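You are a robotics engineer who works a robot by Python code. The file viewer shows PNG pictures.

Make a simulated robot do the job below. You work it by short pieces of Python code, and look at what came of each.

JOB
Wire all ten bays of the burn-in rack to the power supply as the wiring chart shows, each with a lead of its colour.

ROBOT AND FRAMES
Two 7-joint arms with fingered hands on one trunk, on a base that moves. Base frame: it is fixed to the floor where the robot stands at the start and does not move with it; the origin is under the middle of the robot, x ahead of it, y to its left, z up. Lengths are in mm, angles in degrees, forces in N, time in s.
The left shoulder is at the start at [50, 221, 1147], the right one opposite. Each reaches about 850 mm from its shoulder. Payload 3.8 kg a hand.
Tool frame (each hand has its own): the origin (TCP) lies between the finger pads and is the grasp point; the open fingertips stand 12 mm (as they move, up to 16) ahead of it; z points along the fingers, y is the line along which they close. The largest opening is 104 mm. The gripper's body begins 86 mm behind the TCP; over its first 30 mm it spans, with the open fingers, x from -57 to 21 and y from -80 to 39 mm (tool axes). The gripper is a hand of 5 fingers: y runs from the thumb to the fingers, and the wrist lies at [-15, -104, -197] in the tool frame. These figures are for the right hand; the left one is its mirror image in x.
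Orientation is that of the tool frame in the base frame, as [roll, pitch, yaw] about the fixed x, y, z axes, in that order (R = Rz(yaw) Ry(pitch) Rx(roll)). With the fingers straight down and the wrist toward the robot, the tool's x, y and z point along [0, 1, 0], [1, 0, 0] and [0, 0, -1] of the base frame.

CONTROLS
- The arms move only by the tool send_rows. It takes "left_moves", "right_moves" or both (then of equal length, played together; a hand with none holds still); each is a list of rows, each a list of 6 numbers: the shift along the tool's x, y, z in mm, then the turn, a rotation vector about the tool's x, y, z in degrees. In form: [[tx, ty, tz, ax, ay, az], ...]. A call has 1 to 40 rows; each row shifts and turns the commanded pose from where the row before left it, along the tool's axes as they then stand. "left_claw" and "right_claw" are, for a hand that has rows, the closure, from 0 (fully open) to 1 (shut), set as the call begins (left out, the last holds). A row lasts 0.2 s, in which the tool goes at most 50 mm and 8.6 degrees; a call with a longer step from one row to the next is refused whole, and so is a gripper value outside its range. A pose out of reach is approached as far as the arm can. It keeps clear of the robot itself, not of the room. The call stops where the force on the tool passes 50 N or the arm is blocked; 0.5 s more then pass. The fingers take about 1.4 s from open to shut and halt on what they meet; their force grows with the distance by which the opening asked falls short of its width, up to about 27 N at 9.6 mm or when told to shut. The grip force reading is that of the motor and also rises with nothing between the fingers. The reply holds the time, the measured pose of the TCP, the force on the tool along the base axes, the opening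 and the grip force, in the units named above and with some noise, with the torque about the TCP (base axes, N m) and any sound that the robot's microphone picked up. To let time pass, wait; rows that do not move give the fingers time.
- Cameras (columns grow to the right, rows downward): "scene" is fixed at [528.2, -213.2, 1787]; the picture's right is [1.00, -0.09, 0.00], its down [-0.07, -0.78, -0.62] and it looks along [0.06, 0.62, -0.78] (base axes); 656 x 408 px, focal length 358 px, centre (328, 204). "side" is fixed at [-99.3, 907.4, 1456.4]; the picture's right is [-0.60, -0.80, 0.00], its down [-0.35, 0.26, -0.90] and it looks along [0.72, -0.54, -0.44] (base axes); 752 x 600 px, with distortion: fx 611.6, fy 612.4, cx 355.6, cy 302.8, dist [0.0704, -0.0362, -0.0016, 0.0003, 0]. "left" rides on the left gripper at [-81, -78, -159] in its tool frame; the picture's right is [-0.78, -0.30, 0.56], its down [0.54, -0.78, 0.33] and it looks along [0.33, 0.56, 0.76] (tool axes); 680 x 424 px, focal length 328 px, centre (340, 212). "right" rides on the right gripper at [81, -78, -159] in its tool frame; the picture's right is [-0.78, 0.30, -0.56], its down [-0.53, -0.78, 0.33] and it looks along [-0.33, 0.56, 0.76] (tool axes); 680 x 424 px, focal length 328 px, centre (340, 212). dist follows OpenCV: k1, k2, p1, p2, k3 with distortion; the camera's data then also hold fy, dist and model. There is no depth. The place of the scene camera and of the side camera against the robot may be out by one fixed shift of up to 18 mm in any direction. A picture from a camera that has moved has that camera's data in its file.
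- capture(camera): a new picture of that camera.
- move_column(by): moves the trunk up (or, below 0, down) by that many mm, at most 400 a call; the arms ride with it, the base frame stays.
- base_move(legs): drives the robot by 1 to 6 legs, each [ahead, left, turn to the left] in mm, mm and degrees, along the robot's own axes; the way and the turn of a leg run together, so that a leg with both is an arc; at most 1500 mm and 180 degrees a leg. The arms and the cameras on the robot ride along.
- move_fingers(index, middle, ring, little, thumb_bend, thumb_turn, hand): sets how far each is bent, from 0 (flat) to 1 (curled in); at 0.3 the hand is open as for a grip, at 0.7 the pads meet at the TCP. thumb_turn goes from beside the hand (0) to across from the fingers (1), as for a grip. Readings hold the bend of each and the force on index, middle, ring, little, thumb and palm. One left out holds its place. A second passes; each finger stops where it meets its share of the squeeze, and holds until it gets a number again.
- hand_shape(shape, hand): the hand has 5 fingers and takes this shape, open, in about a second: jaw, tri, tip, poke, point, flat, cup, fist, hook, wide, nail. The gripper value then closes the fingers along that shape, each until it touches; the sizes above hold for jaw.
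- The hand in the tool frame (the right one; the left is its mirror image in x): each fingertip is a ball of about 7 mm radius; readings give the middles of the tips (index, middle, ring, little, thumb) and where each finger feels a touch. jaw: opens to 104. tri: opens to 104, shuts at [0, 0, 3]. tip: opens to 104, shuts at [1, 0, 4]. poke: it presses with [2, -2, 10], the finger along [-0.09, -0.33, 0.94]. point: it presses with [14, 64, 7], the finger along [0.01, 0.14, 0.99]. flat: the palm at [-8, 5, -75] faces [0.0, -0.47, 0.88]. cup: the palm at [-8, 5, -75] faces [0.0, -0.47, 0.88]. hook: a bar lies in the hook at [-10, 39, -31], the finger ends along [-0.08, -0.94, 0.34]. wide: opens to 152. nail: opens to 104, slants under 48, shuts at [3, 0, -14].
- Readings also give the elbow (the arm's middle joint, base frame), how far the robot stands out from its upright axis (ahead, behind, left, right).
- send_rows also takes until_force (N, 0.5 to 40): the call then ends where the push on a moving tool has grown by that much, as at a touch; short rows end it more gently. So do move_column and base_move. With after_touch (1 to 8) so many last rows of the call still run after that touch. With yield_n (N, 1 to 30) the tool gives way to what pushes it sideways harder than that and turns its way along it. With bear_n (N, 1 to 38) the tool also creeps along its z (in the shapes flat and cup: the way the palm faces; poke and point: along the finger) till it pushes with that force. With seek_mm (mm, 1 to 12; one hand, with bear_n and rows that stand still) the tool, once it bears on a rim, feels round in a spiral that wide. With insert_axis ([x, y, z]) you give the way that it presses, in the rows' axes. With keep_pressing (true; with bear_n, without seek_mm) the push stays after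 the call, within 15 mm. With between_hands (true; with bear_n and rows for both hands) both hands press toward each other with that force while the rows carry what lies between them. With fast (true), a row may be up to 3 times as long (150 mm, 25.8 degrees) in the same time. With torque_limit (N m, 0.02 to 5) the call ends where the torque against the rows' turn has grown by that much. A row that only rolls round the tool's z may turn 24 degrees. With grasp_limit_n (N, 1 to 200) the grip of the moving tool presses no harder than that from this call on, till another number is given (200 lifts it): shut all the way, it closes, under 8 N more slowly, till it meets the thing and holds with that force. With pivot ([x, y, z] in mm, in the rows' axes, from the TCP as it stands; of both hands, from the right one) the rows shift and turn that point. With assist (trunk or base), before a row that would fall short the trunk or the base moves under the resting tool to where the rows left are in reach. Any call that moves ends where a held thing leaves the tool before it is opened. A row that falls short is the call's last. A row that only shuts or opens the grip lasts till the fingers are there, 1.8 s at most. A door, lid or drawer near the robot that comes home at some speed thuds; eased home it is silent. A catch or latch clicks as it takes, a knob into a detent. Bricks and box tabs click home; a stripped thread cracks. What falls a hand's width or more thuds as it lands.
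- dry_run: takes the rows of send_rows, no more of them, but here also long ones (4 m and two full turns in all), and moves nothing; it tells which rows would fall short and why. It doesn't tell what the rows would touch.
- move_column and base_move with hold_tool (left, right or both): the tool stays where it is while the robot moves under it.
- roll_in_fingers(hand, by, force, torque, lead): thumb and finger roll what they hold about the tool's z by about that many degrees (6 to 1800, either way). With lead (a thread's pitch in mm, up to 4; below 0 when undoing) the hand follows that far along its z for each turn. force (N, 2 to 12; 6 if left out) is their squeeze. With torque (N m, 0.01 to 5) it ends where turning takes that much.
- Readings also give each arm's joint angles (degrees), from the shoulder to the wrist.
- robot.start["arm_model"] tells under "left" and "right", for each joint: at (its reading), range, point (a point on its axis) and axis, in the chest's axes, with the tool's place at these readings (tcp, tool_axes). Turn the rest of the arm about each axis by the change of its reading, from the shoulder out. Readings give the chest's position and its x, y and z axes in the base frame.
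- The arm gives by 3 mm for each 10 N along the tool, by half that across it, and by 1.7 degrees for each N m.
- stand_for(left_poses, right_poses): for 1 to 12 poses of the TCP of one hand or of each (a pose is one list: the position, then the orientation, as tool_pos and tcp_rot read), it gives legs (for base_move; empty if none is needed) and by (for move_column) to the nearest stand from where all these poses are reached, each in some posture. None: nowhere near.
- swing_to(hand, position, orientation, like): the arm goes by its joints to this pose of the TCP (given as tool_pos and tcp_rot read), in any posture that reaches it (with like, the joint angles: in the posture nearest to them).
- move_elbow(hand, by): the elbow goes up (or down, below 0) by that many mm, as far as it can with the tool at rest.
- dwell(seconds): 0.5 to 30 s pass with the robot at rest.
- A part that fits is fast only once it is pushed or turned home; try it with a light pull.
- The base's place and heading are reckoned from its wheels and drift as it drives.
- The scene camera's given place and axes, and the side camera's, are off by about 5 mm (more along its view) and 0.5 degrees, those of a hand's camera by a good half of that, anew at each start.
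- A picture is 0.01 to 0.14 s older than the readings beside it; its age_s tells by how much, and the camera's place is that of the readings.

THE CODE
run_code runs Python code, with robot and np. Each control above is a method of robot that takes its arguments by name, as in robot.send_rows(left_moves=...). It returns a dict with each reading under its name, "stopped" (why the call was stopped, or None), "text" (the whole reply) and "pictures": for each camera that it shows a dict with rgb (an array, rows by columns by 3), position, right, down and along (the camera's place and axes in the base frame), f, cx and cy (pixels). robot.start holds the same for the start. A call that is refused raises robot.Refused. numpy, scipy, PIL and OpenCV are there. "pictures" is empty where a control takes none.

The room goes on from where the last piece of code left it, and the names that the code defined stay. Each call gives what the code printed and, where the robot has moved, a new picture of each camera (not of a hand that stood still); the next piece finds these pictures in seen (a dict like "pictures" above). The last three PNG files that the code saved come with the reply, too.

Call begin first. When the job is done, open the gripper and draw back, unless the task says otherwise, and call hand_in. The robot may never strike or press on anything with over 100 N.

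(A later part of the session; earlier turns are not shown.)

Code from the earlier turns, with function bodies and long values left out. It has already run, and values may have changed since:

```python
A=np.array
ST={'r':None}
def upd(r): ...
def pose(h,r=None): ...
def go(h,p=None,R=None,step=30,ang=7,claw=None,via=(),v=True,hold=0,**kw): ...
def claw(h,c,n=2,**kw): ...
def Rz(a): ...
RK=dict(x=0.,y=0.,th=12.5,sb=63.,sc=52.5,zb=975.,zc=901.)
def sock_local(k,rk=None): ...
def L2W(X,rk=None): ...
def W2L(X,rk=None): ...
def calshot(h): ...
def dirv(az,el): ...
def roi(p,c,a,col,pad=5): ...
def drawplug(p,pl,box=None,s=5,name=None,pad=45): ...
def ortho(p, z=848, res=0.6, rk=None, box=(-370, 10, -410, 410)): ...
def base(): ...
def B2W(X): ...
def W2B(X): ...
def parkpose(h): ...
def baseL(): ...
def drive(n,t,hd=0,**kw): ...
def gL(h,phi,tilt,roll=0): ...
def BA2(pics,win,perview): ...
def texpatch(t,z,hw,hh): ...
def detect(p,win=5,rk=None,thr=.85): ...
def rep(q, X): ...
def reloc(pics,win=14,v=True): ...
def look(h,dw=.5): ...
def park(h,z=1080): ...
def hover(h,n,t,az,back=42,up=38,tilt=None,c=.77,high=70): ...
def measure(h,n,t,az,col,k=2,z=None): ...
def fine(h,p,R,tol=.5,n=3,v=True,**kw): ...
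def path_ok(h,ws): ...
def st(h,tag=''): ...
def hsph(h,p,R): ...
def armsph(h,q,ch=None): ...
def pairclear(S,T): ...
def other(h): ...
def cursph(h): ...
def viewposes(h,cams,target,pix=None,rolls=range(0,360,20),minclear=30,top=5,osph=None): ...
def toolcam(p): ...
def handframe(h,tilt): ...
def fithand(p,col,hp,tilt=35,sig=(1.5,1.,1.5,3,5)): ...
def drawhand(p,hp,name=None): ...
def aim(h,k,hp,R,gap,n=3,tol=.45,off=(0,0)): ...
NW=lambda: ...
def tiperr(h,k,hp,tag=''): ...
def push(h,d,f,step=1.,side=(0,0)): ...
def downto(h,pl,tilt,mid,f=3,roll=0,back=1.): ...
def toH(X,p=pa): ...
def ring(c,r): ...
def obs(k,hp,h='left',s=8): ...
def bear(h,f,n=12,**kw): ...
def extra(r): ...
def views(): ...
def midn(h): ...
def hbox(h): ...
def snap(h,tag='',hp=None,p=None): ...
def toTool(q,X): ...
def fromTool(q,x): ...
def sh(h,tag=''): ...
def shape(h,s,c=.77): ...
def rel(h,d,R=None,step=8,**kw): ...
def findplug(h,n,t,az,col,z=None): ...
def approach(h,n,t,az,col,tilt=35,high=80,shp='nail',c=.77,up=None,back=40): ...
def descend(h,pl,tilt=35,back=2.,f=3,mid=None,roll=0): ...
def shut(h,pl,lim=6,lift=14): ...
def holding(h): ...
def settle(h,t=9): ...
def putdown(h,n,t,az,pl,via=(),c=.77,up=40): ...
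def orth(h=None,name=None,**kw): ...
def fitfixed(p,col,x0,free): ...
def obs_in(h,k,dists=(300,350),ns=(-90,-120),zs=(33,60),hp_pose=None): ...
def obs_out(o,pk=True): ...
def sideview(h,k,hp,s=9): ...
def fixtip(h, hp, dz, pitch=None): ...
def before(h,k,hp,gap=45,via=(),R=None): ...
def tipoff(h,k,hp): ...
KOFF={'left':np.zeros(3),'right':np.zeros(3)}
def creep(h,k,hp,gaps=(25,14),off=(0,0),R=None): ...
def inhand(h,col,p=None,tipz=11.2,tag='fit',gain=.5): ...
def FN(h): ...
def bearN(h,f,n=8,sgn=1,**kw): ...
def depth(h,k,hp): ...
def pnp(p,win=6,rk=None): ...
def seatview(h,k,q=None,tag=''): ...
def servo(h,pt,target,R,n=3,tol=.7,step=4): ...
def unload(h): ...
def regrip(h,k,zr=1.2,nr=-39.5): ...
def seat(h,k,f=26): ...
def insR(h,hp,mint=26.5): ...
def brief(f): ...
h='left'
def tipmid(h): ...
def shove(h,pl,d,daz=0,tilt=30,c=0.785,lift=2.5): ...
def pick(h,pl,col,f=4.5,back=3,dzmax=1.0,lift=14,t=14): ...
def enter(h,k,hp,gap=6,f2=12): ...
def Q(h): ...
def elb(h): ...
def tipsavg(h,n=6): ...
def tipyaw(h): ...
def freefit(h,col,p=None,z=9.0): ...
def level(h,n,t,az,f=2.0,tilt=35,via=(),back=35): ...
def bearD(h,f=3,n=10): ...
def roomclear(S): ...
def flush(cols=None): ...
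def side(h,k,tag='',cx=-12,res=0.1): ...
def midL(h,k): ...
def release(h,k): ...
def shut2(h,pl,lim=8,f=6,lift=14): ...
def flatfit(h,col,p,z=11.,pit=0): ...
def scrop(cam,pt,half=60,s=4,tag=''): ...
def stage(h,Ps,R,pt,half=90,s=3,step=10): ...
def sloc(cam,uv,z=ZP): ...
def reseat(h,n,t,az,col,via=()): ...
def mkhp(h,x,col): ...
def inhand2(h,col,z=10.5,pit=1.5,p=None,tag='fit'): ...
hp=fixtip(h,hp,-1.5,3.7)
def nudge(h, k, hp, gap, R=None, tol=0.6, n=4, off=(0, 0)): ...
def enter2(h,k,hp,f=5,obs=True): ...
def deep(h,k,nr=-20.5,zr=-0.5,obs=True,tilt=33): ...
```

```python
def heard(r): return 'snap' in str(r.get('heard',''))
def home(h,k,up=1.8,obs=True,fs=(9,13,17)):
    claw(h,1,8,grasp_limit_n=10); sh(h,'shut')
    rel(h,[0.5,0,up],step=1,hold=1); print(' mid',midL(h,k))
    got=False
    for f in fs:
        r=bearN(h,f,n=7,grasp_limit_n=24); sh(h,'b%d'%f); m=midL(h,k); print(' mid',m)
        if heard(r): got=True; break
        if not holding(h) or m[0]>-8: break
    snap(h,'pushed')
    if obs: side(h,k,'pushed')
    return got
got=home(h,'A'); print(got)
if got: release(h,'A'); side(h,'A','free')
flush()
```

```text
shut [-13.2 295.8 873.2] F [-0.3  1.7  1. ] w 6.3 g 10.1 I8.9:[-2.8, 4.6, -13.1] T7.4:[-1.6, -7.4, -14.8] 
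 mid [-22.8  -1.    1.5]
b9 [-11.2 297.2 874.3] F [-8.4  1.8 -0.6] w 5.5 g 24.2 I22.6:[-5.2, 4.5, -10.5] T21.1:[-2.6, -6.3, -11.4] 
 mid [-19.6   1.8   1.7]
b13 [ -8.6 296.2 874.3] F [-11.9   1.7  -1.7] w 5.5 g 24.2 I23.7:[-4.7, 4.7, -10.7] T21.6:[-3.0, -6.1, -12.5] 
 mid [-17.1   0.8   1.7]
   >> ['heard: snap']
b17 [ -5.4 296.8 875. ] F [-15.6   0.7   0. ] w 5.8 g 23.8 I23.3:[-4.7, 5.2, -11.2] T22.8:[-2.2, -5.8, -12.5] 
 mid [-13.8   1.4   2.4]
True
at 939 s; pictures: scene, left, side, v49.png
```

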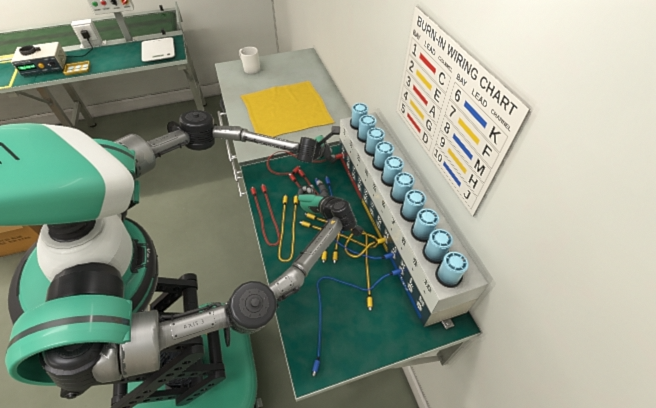

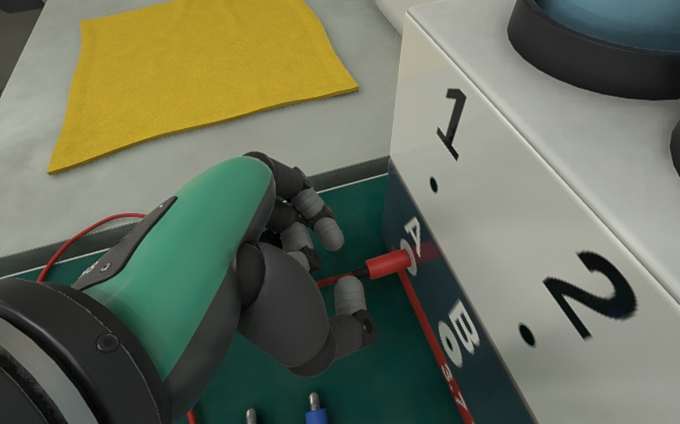

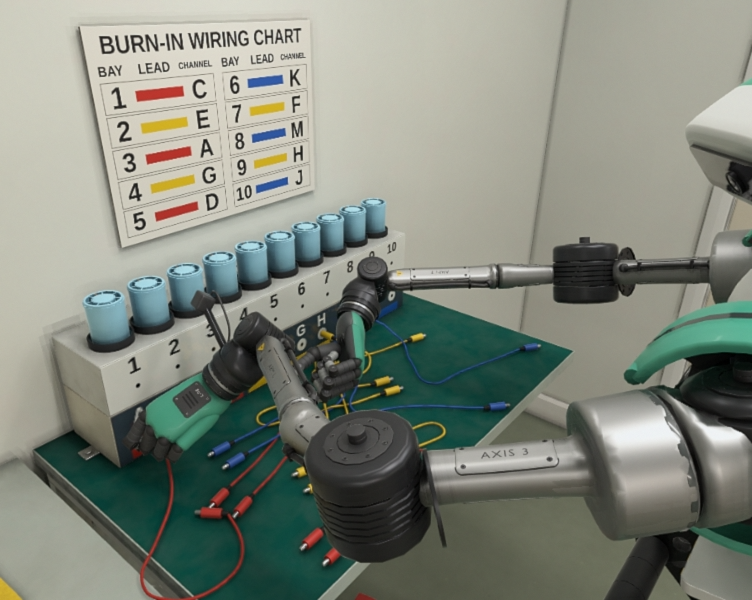

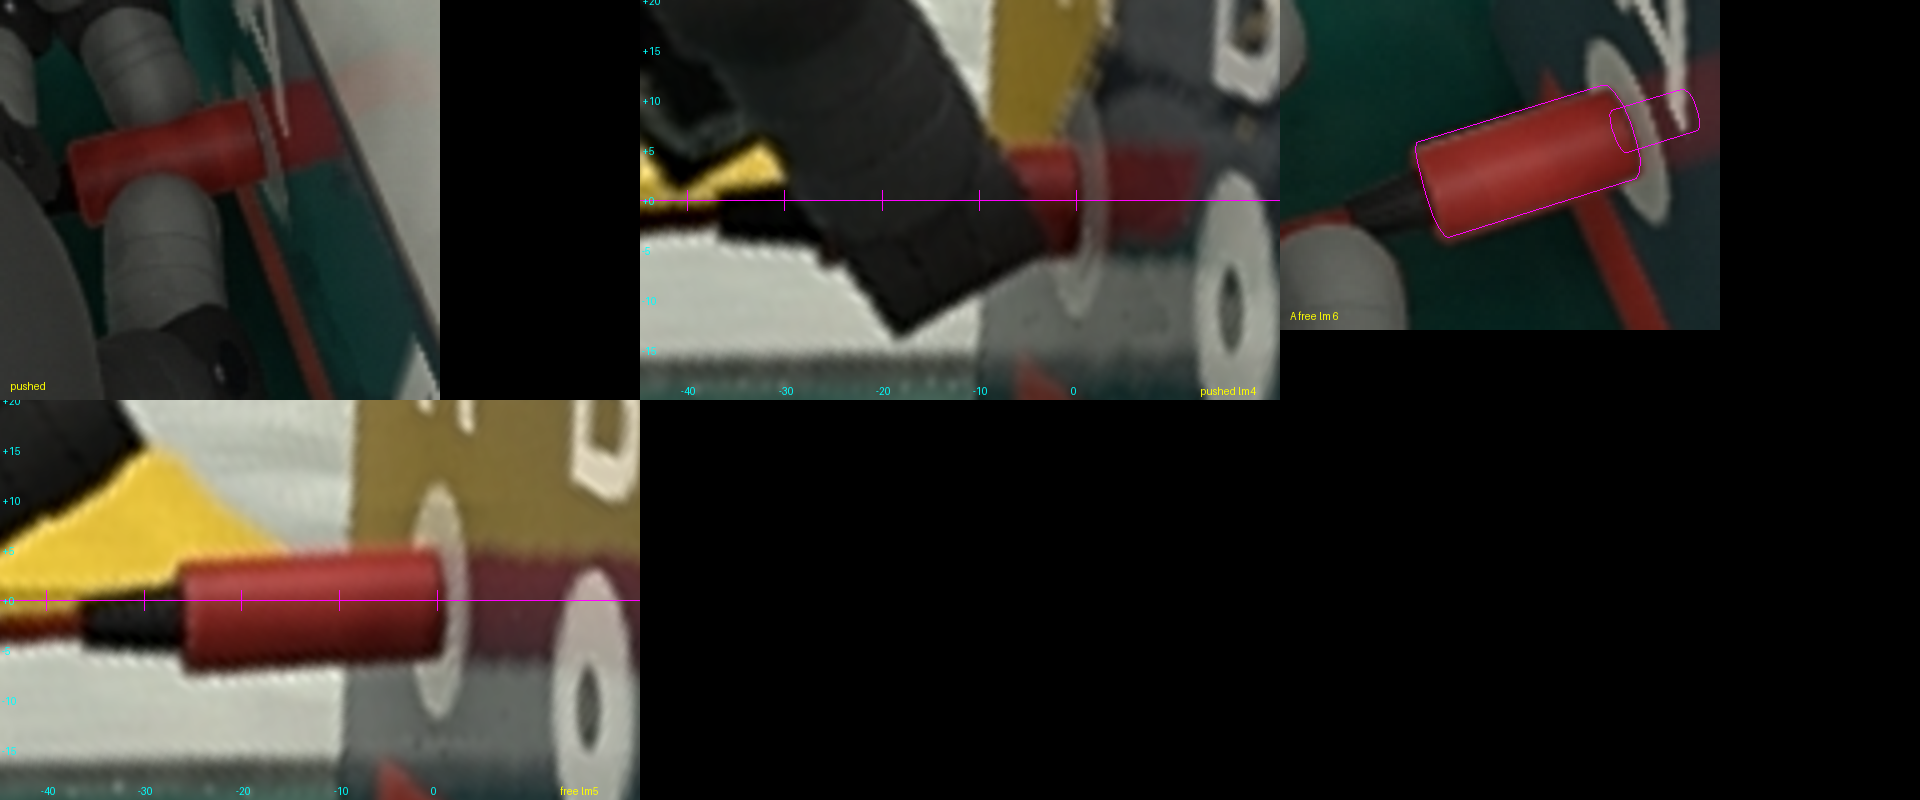

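```python
rel(h,[-60,-10,70],step=15)
obs_out('right'); park('left')
for nm,uv,z in [('box corner',(53,243),0),('box top',(57,195),300),('box top2',(22,150),300),('leg1',(88,157),0),('leg2',(210,133),0),('tab2 corner',(188,60),800),('cab front far',(216,63),872),('cab front near',(240,163),872),('mug',(250,72),872),('cloth',(243,95),872)]:
    print(nm,sloc('scene',uv,z))
print(ST['r']['stands out'])
```

```text
park right None [-2.9, 75.2, 36.7, 135.1, 80.7, -74.5, 64.3]
park left None [-5.3, 77.3, 38.3, 134.9, 81.9, -72.7, 64.7]
box corner [-1483.  1016.    -0.]
box top [-1305.  1075.   300.]
box top2 [-1538.  1537.   300.]
leg1 [-1325.  1725.     0.]
leg2 [-469. 1688.    0.]
tab2 corner [-437. 1283.  800.]
cab front far [-309. 1073.  872.]
cab front near [-335.  371.  872.]
mug [-174.  941.  872.]
cloth [-241.  775.  872.]
[488.0, 342.0, 583.0, 582.0]
at 951 s; pictures: scene, right, left, side
```

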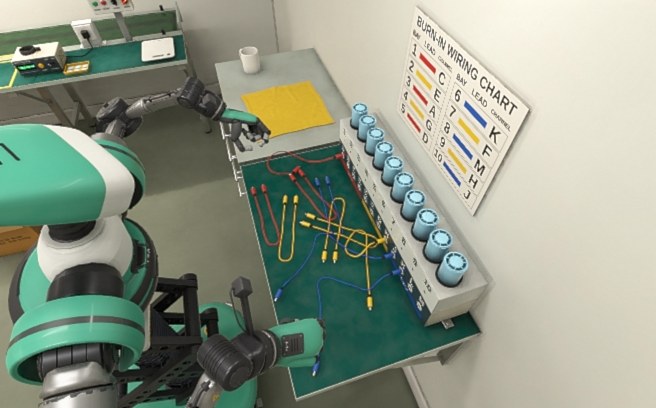

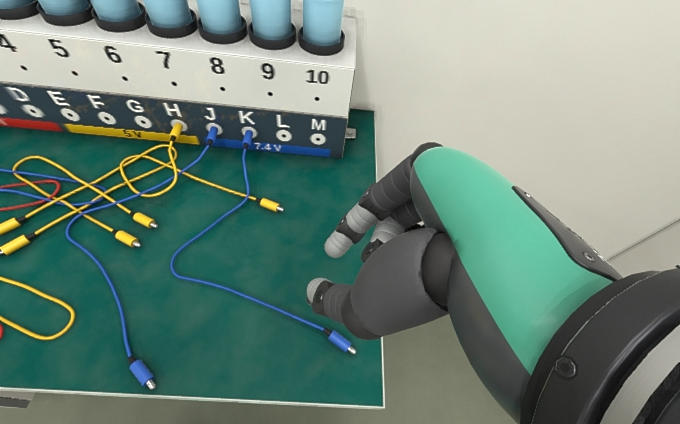

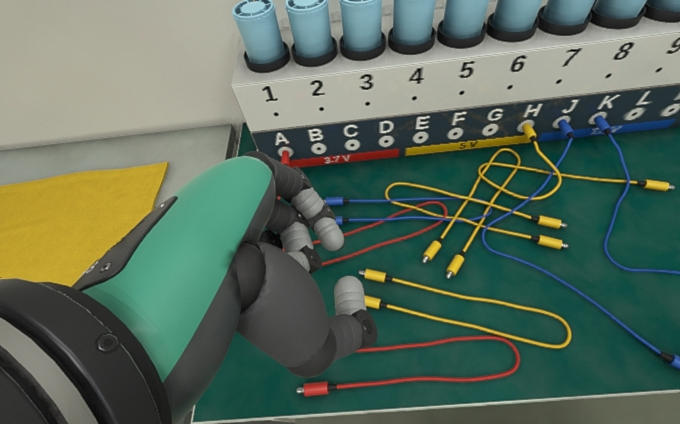

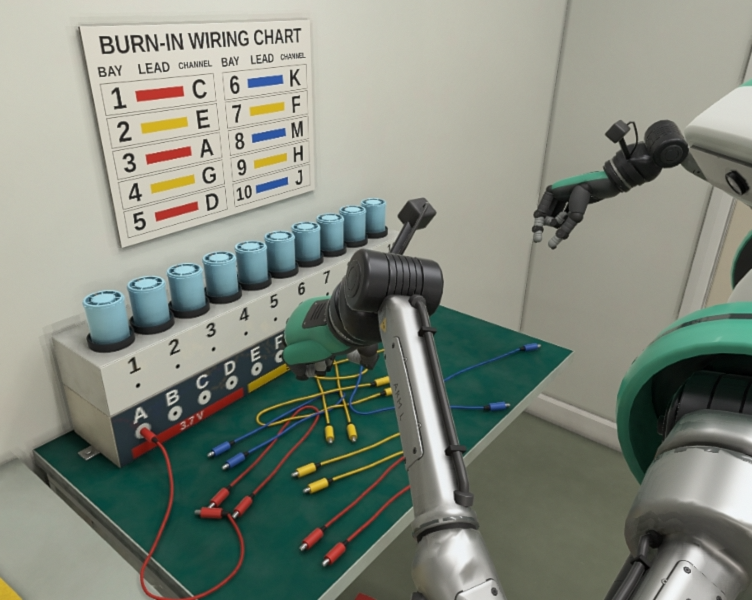

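```python
R=gL(h,-80,35); P=L2W([-105,150,915])
ws=[(L2W([-160,170,1000]),R),(P,R)]
if path_ok(h,ws):
    go(h,*ws[-1],via=ws[:-1],step=20)
    q=pnp(look(h)); print(q['n'])
    ortho(q,z=851,res=0.25,box=(-215,0,-130,170)).save('t1.png')
```

```text
left at [573.9 573.  914.2] err [-1.67  1.41 -0.8 ] 0.2 F [-0.9, 0.3, -0.7] w 19.5 
20
at 955 s; pictures: scene, left, side, t1.png
```

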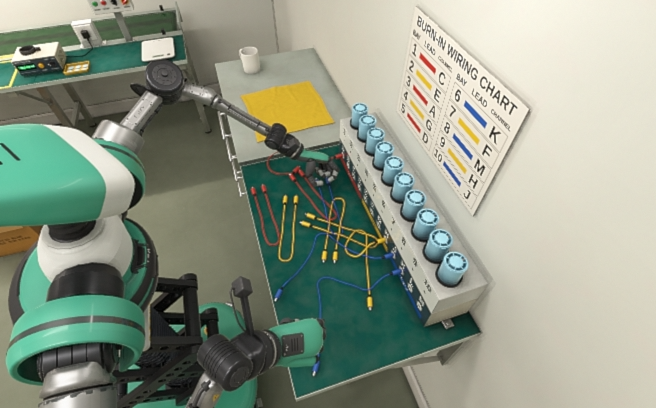

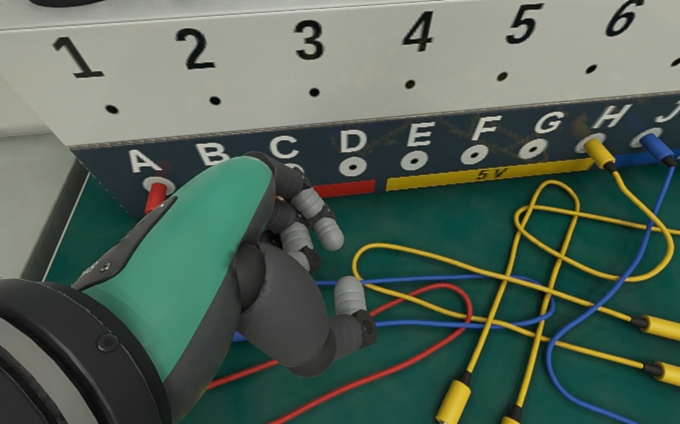

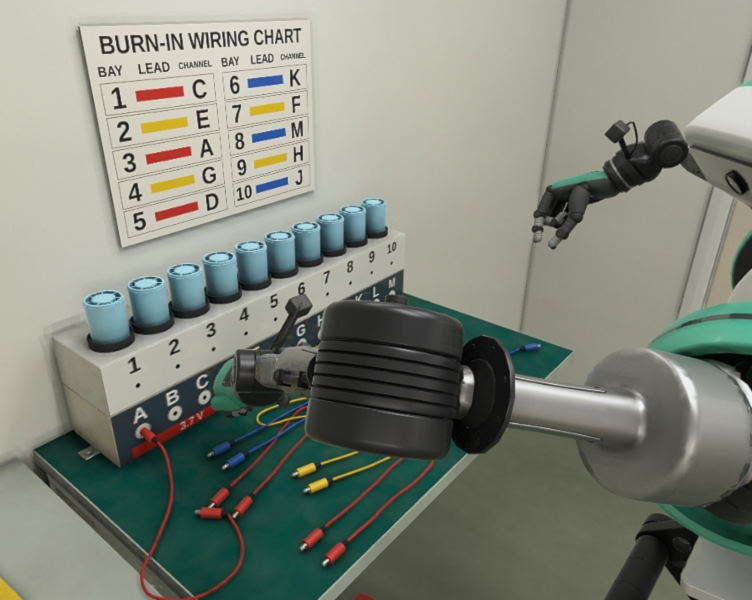

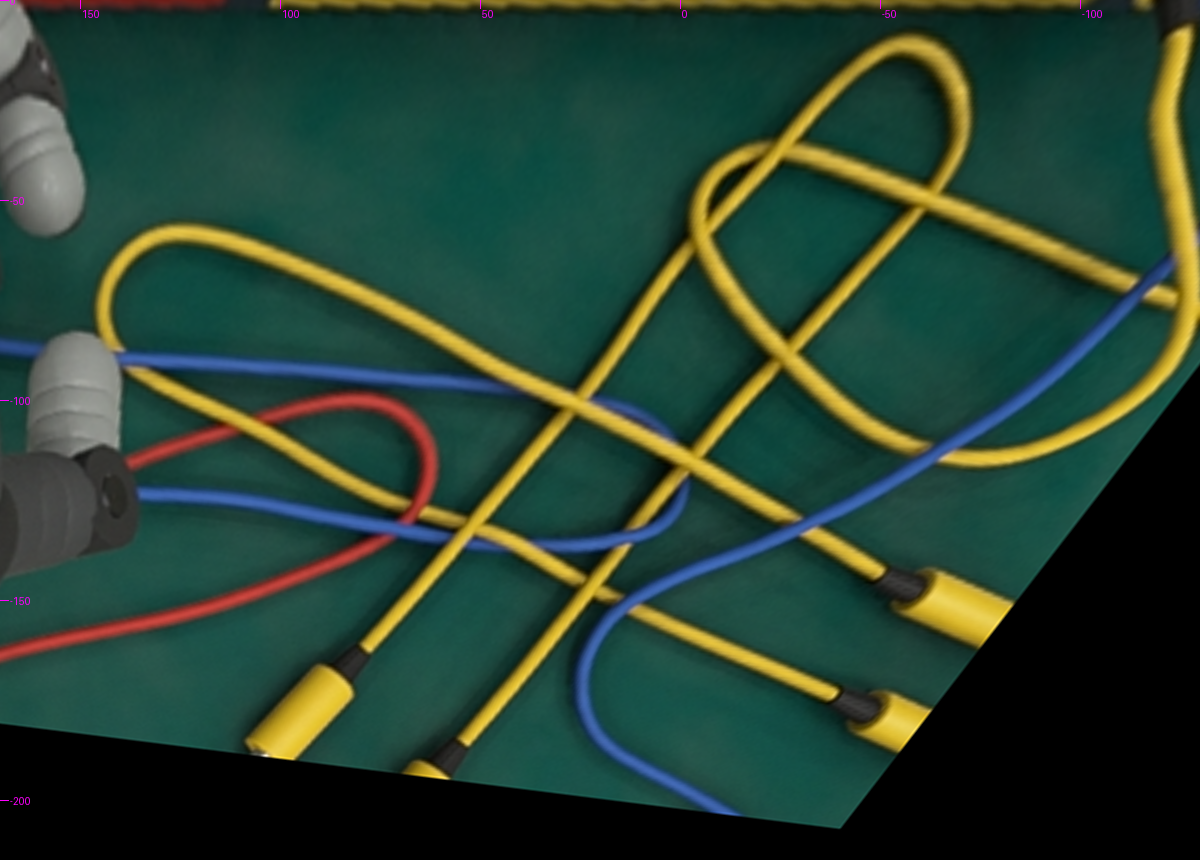

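```python
go(h,L2W([-200,170,1020]),R,step=25,v=False); park('left')
drive(-730,470)
reloc([look('left'),look('right')])
h='right'
pl=approach(h,-75,240,85,'b',high=70,shp='tip',c=0.785)
print(roomclear(cursph(h)).min())
flush()
```

```text
park left None [-5.1, 77.0, 37.6, 134.9, 81.3, -72.6, 65.0]
base [-726.91  478.82   -0.17] None
reloc [0, 16] moved [ 8.53 10.69  0.66] res 0.02
q [-68. 130.  46.  73. 154. -21.  -6.] elbow [-487.   40. 1184.]
plug not seen
24.845866878262413
at 967 s; pictures: scene, right, left, side
```

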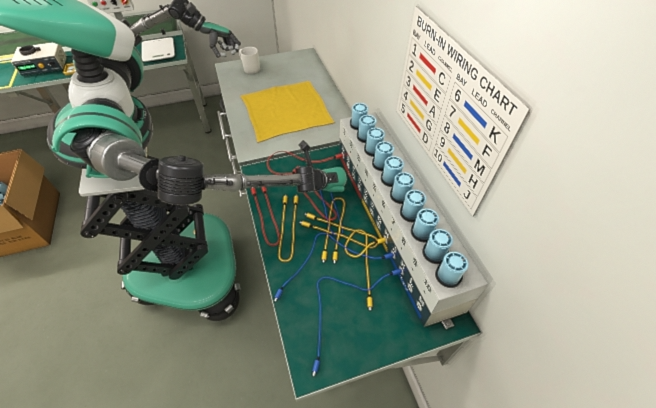

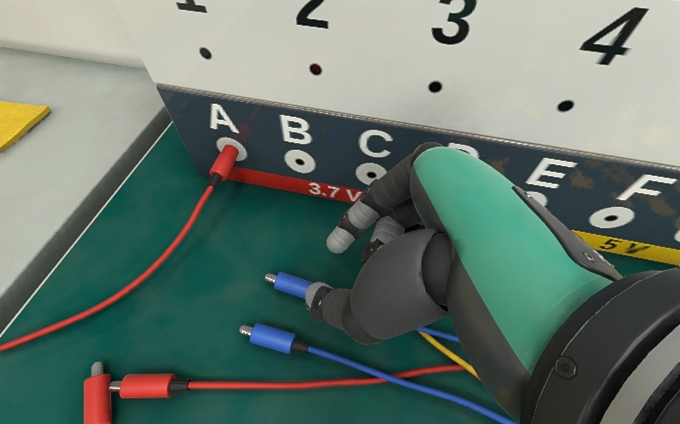

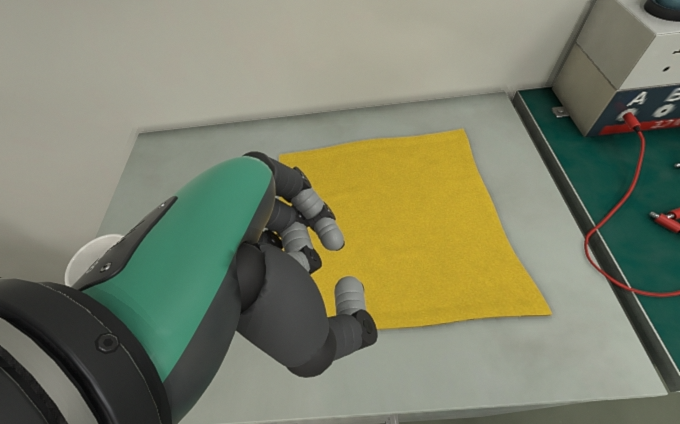

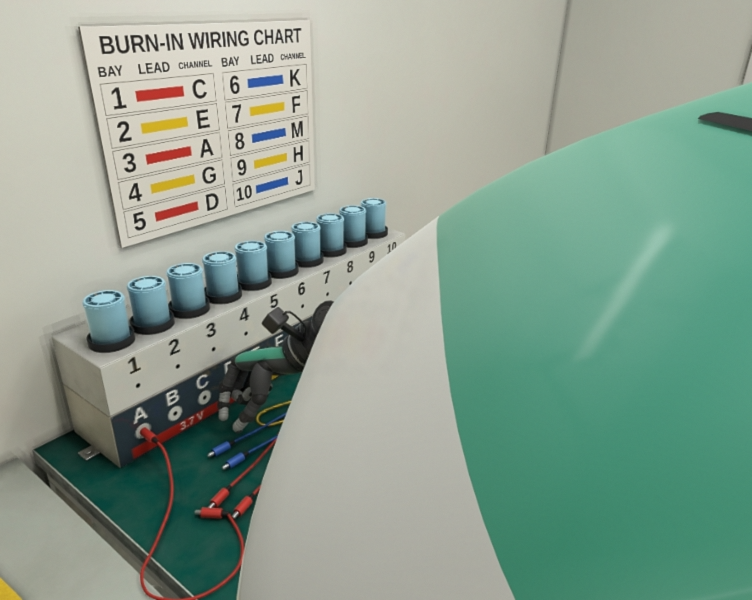

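```python
_park=park
def park(h,z=1080,low=130):
    r=_park(h,z)
    if low: r=upd(robot.move_elbow(hand=h,by=-low))
    print(' q',Q(h),elb(h)); return r
rel(h,[-30,0,60],step=15); rel(h,[-130,0,90],step=25)
park(h)
pl=approach(h,-75,236,85,'b',high=70,shp='tip',c=0.785,back=52)
print(roomclear(cursph(h)).min())
flush()
```

```text
park right None [-7.4, 77.0, 40.5, 135.5, 81.9, -72.8, 65.4]
 q [  27.   46.   18.  135.   64. -102.   56.] [-597.   38.  976.]
q [ 45.  33. -10.  73.  61. -67.  13.] elbow [-513.   95.  968.]
plug [-81.  224.9 853. ] az 84.6 lm 10 rep [ 2.3 -1.5 -1. ] rms 0.064
28.83277833176456
at 978 s; pictures: scene, right, side, v50.png
```

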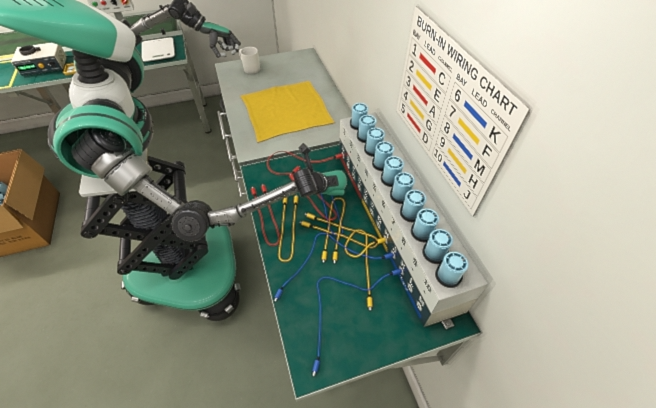

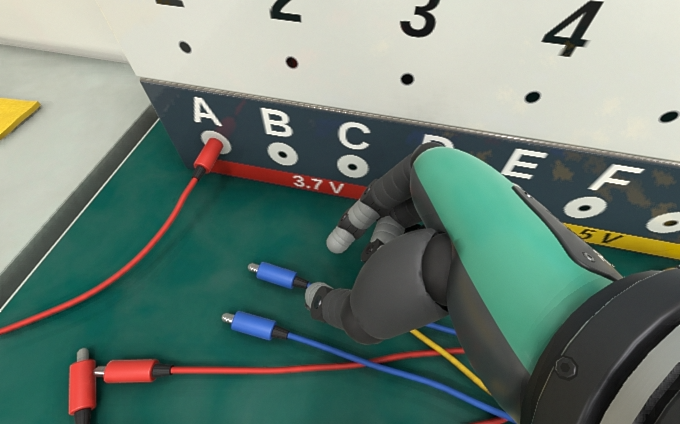

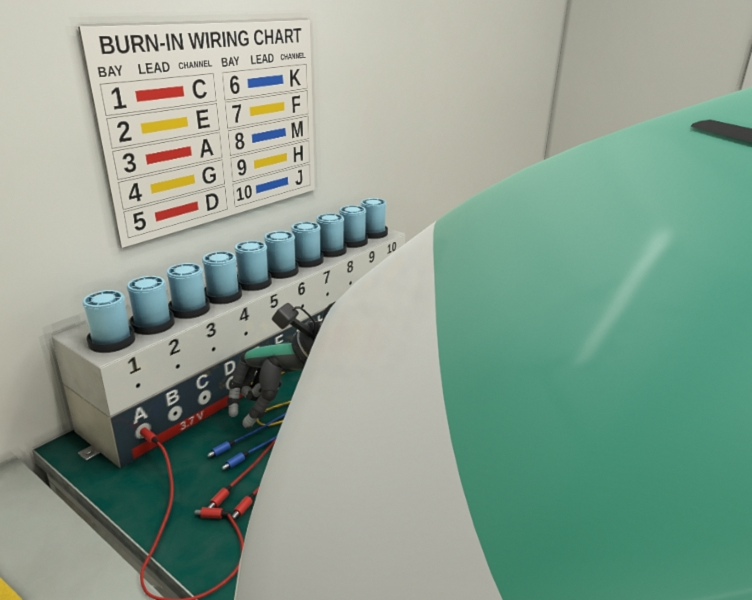

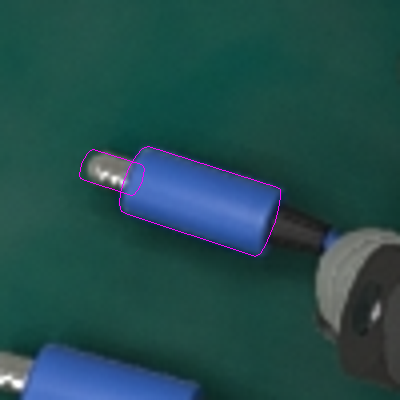

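```python
R=gL(h,77,30); print(roomclear(hsph(h,L2W([-61,225,880]),R)).round())
rel(h,[2,25,8])
nx=shove(h,pl,(20,0),daz=-8)
rel(h,[-25,-10,0])
pl=approach(h,-117,229,85,'b',high=0)
print(Q(h),elb(h))
flush()
```

```text
[ 22.  22.  23.  17.  60.  58. 104. 142. 122. 130.]
tip w 21.7 [ 0.05 -0.45  3.35]
down [-80.  219.2 857.5] F [0.6 0.2 3.4] w 21.6 g 0.1 T2.9:[-4.4, -20.2, 10.8] 
plug from pinch (along,left,up) [ 1.8 -0.3 -1.4] lm 7 dz 0.2
shut [-80.4 219.1 857.7] F [-0.7 -0.9  2.5] w 6.1 g 4.0 I3.4:[-0.7, 3.4, 4.6] T6.5:[-1.8, -10.4, 7.4] 
moved [-60.2 220.1 858.3] F [ 0.6 -0.7  0.4] w 5.3 g 3.0 I2.4:[0.1, 4.5, 6.2] T2.5:[0.7, -6.6, 5.3] 
q [ 34.  36.  -6.  85.  62. -66.  17.] elbow [-558.   82.  952.]
plug [-117.2  227.8  853. ] az 87.7 lm 12 rep [ 1.6 -0.5  0.6] rms 0.068
[ 34.  36.  -6.  85.  62. -66.  17.] [-556.   83.  948.]
at 1002 s; pictures: scene, right, side, v51.png
```

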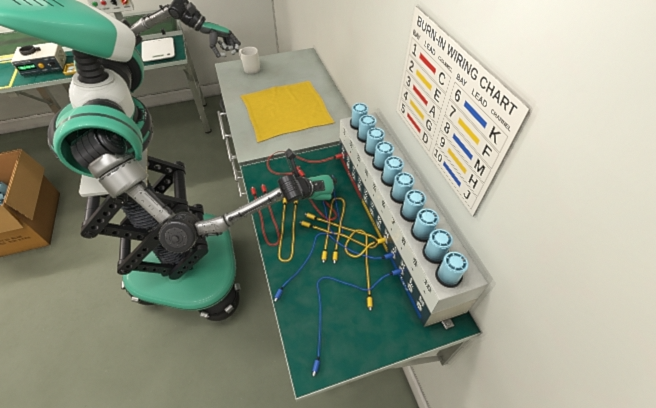

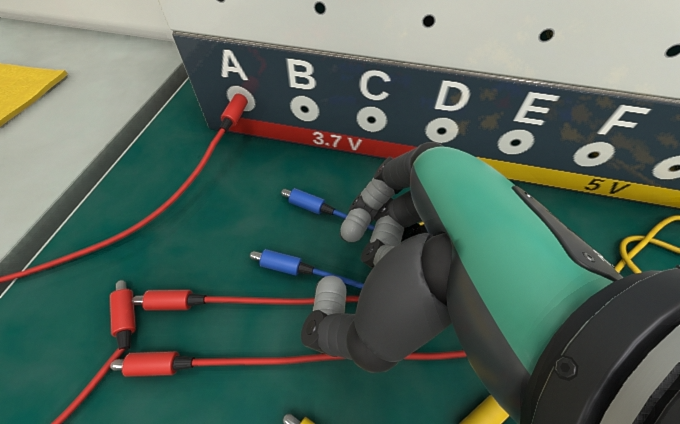

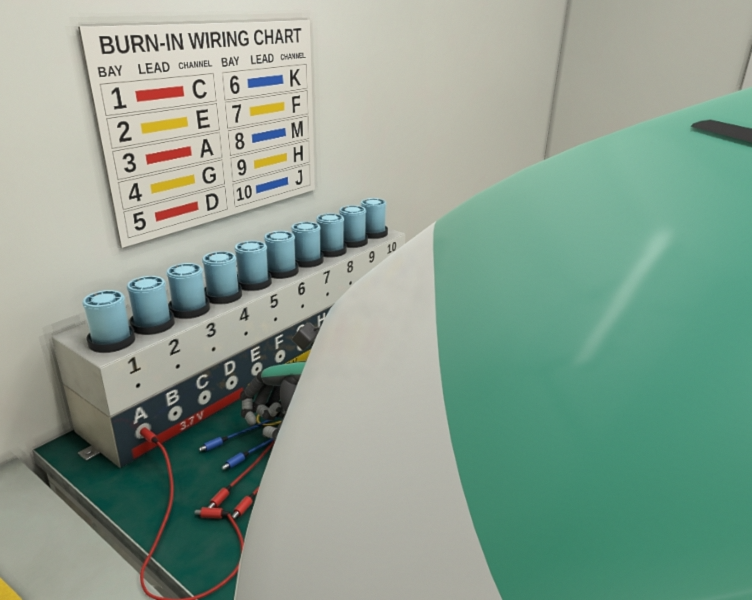

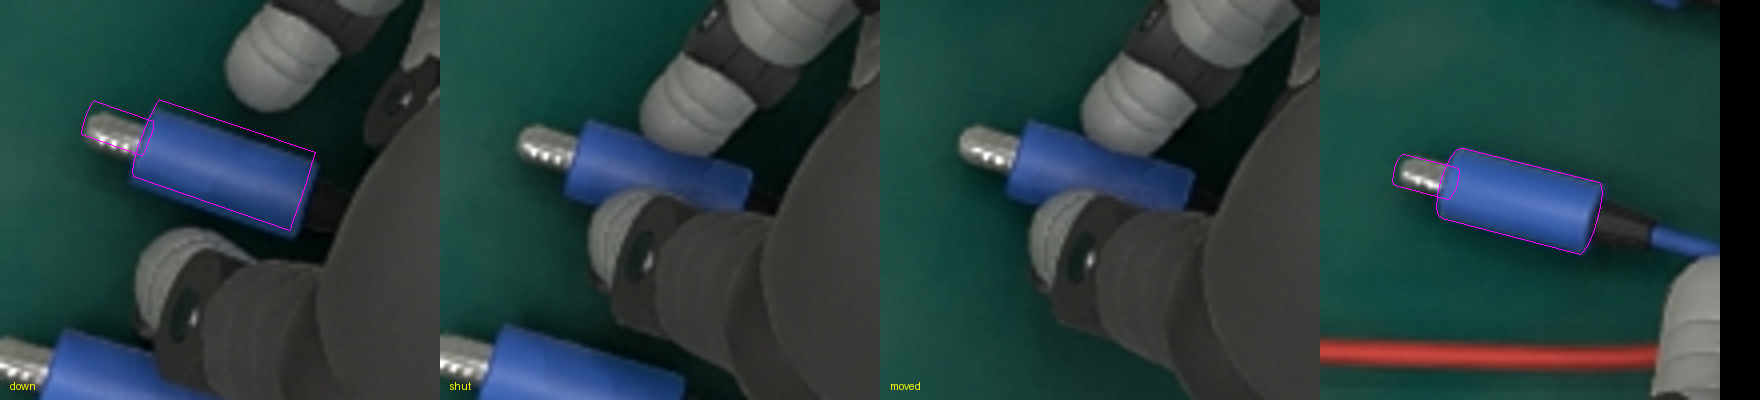

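```python
def pick2(h,pl,col,f=6,back=3,lim=8):
    descend(h,pl,f=f,back=back)
    c=handframe(h,35).T@(pl['ct']-midn(h))
    if c[2]<-5 or abs(c[1])>5:
        print('NOT DOWN / off centre',c.round(1)); return None
    if not shut2(h,pl,lim=lim):
        print('NOT HOLDING'); return None
    flatfit(h,col,pl['flat'])
    return inhand2(h,col)
hp=pick2(h,pl,'b')
flush()
```

```text
down [-116.1  226.1  841.8] F [-2.2  0.4  6.2] w 24.3 g 0.2 R1.3:[-34.0, 22.2, -29.3] L2.6:[-45.5, 12.2, -40.1] 
plug from pinch (along,left,up) [ 3.6 -0.4 -1. ] lm 7 dz -1.0
shut [-113.9  229.2  841.4] F [-0.9 -0.8  5.2] w 5.1 g 7.9 I8.8:[2.7, 2.8, -12.2] R0.2:[-34.2, 17.5, -29.3] L0.4:[-48.1, 11.3, -39.2] T8.7:[2.5, -7.6, -13.1] 
lift [-114.9  226.8  850.4] F [ 0.2  0.3 -0.9] w 4.0 g 3.8 I5.1:[3.1, 3.1, -12.7] T4.9:[2.4, -8.1, -11.9] 
   flat [-2.3  3.1 11.   2.3  0. ] 0.148
inhand [-2.5  3.4 10.5  4.5  1.5] tip [19.   5.1 11.1] 0.17
at 1014 s; pictures: scene, right, side, v52.png
```

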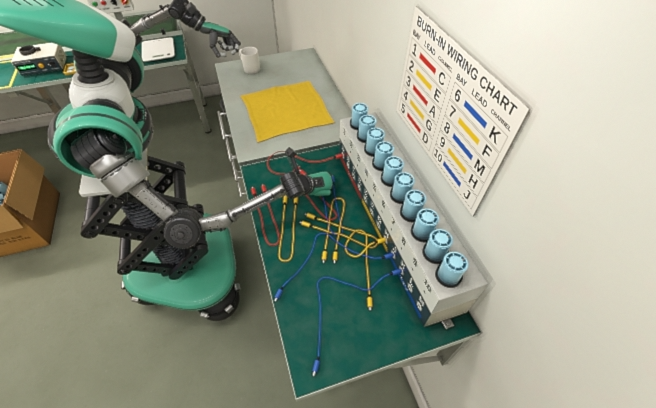

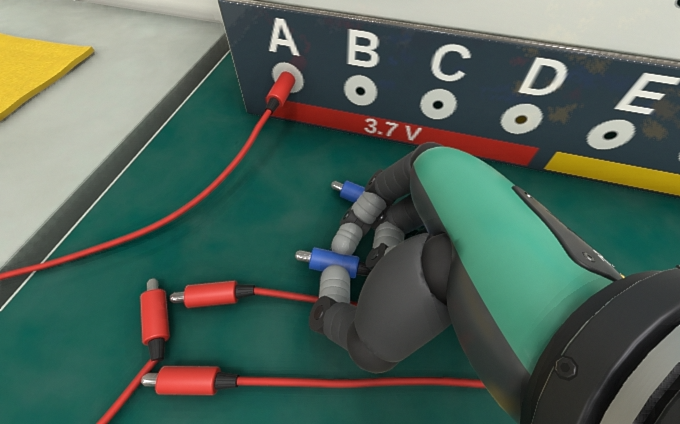

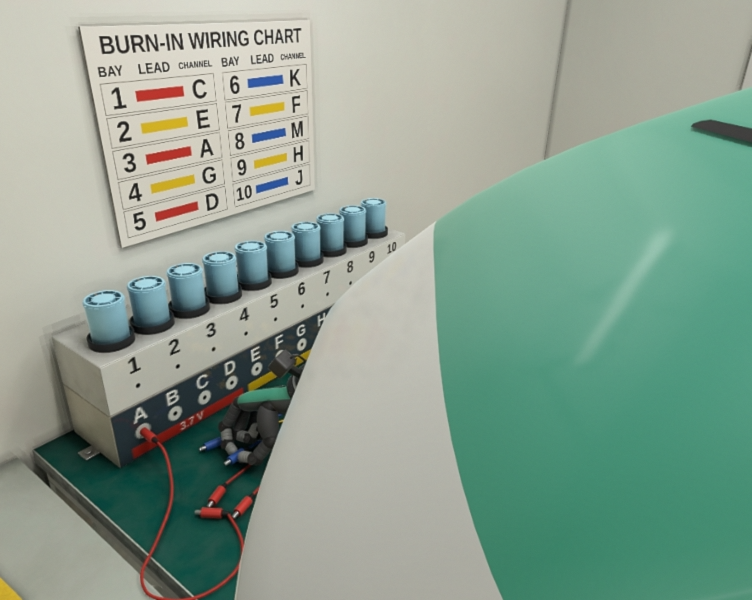

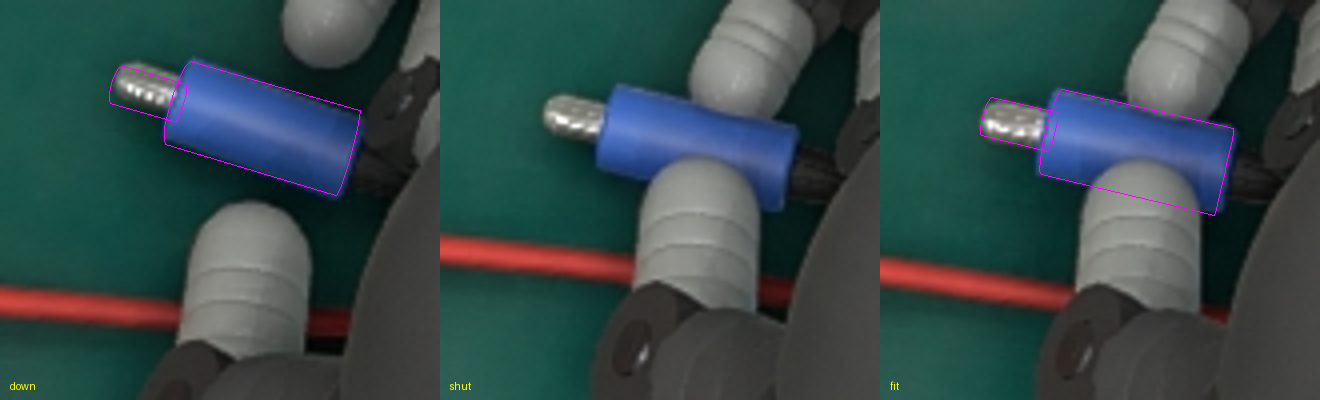

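```python
upd(robot.send_rows(right_moves=[[0]*6],grasp_limit_n=11))
Rl=gL('left',-90,35); Pl=L2W([-290,430,1030])
if path_ok('left',[(Pl,Rl)]): go('left',Pl,Rl,step=30,v=False)
def stage2(h,Ps,R,pt,cam,half=100,s=3,step=8):
    for P in Ps:
        if not path_ok(h,[(L2W(P),R)]): return False
        r=go(h,L2W(P),R,step=step,ang=3,v=False,hold=1); extra(r); sh(h); scrop(cam,pt,half,s,str(P))
        if not holding(h) or r['stopped']: return False
    return True
R=gL(h,80,35)
ok=stage2(h,([-130,195,930],[-140,150,1000],[-150,120,1060]),R,[-130,40,880],'scene',60,5)
print(ok,Q(h),elb(h)); flush()
```

```text
[-129.5  195.9  929.7] F [ 0.2  0.9 -0.1] w 3.7 g 4.6 I5.5:[3.2, 3.6, -12.9] T5.2:[3.1, -7.8, -11.5] 
 [-141.4  149.  1000.6] F [ 0.9 -0.  -0.4] w 3.6 g 4.8 I5.3:[2.8, 3.5, -12.0] T4.9:[3.2, -8.0, -11.2] 
 [-149.6  120.3 1059.8] F [ 0.6 -0.3 -1.1] w 3.7 g 5.1 I5.2:[2.7, 3.9, -11.3] T4.9:[4.5, -9.1, -11.1] 
True [ 48.  46.   1.  91.  67. -86.  28.] [-535.   42. 1012.]
at 1025 s; pictures: scene, right, left, side, v53.png
```

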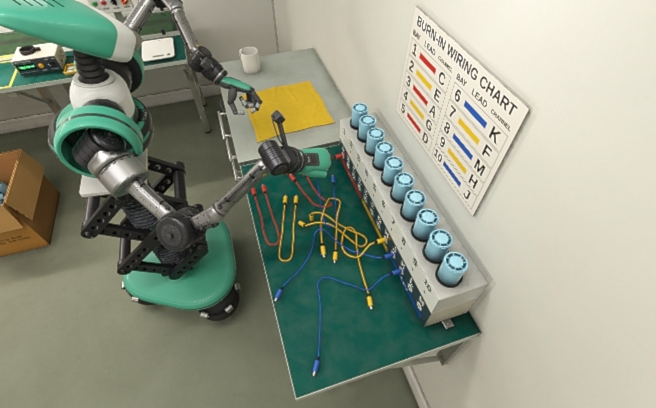

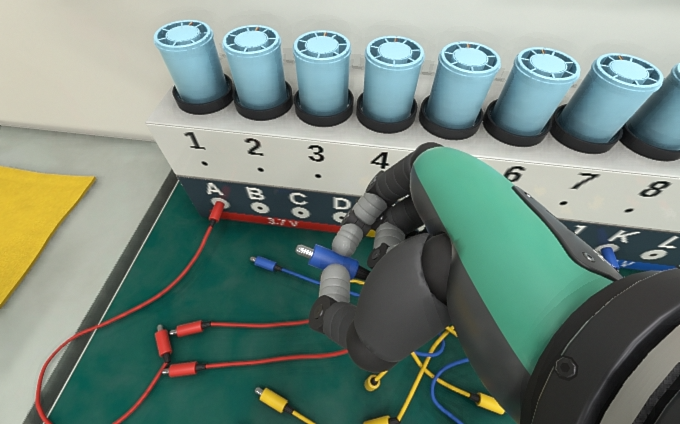

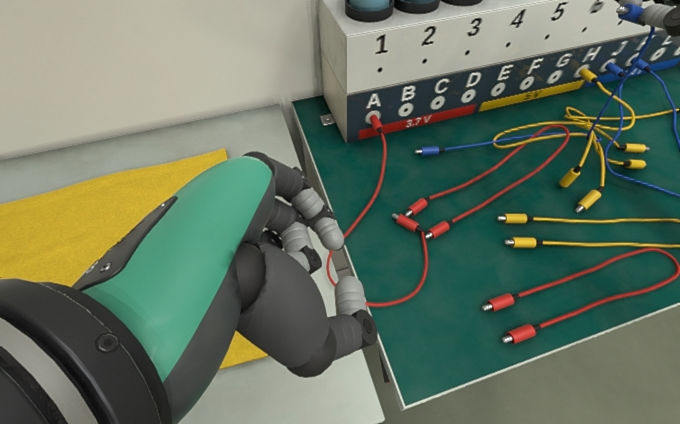

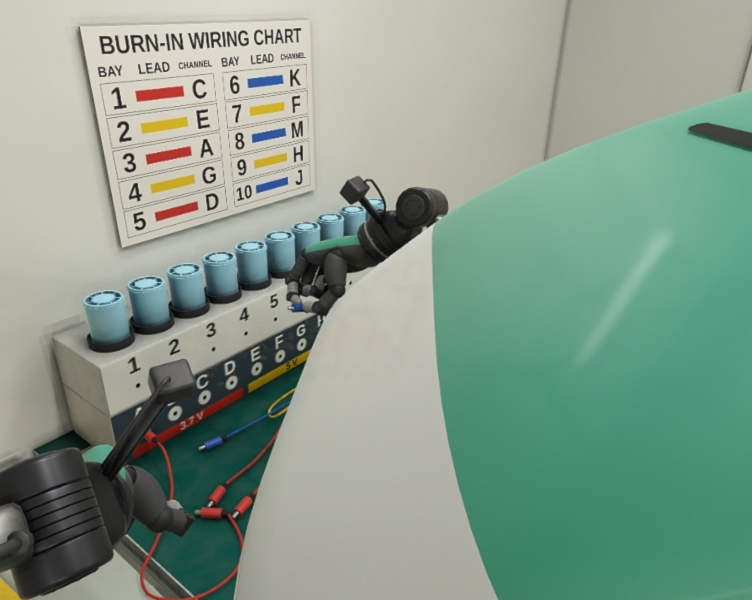

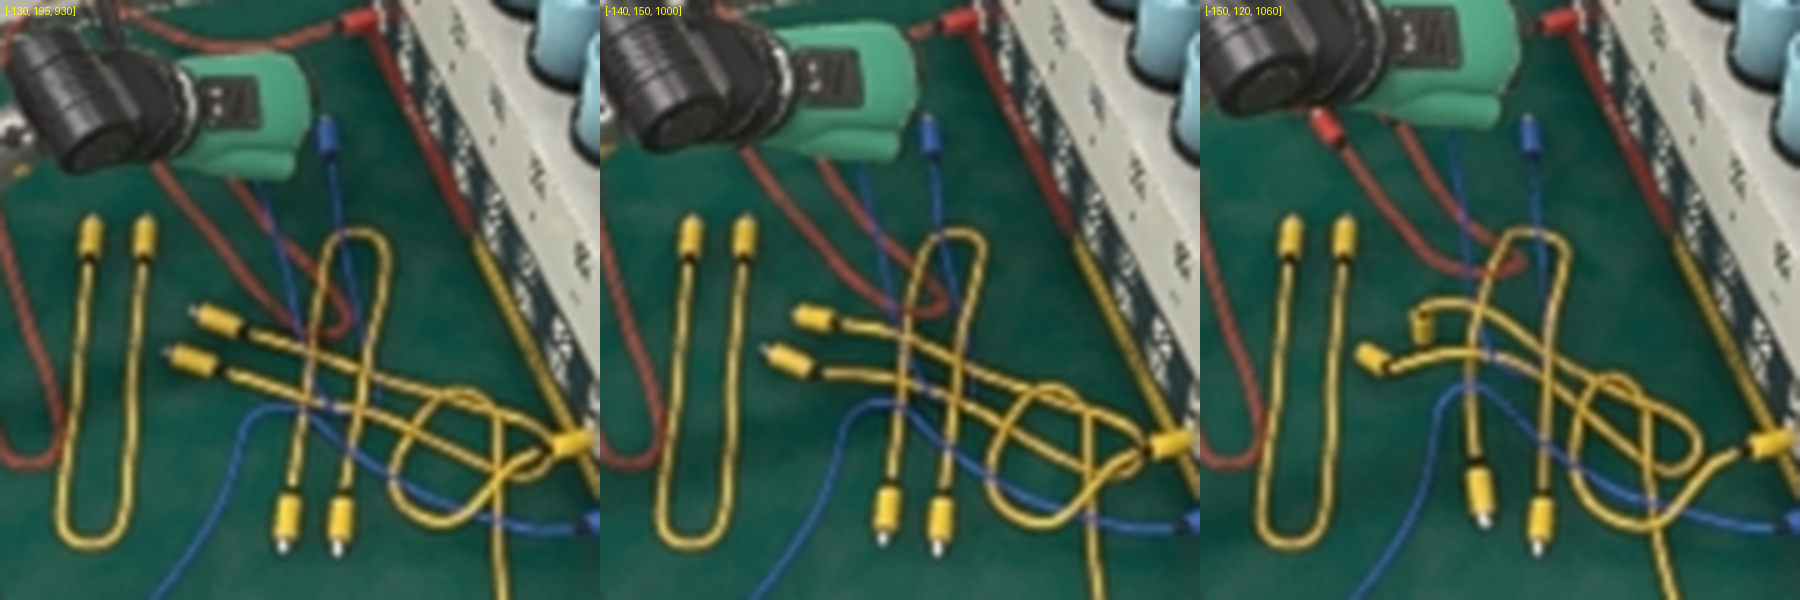

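```python
Rl=gL('left',-125,45); Pl=L2W([-330,300,960])
print(pairclear(hsph('left',Pl,Rl),cursph('right')),roomclear(hsph('left',Pl,Rl)).min())
if path_ok('left',[(Pl,Rl)]): go('left',Pl,Rl,step=30,v=False)
scrop('left',[-130,40,900],110,5,'left'); flush()
```

```text
201.21125829760024 94.94221507976329
left hand would fall short: row 2 (row 2: joint 1, 2 at its end (1 is at the shoulder); short by 56.0 mm and 13.0 degrees; another posture of the arm reaches the last pose; with assist the robot looks for a place from which the rows are in reach)
left fingertips at the last pose, as now bent (base frame): [[344.0, 667.0, 974.0], [335.0, 704.0, 989.0], [338.0, 722.0, 984.0], [341.0, 734.0, 981.0], [313.0, 679.0, 975.0]]
at 1025 s; pictures: scene, side, v54.png
```

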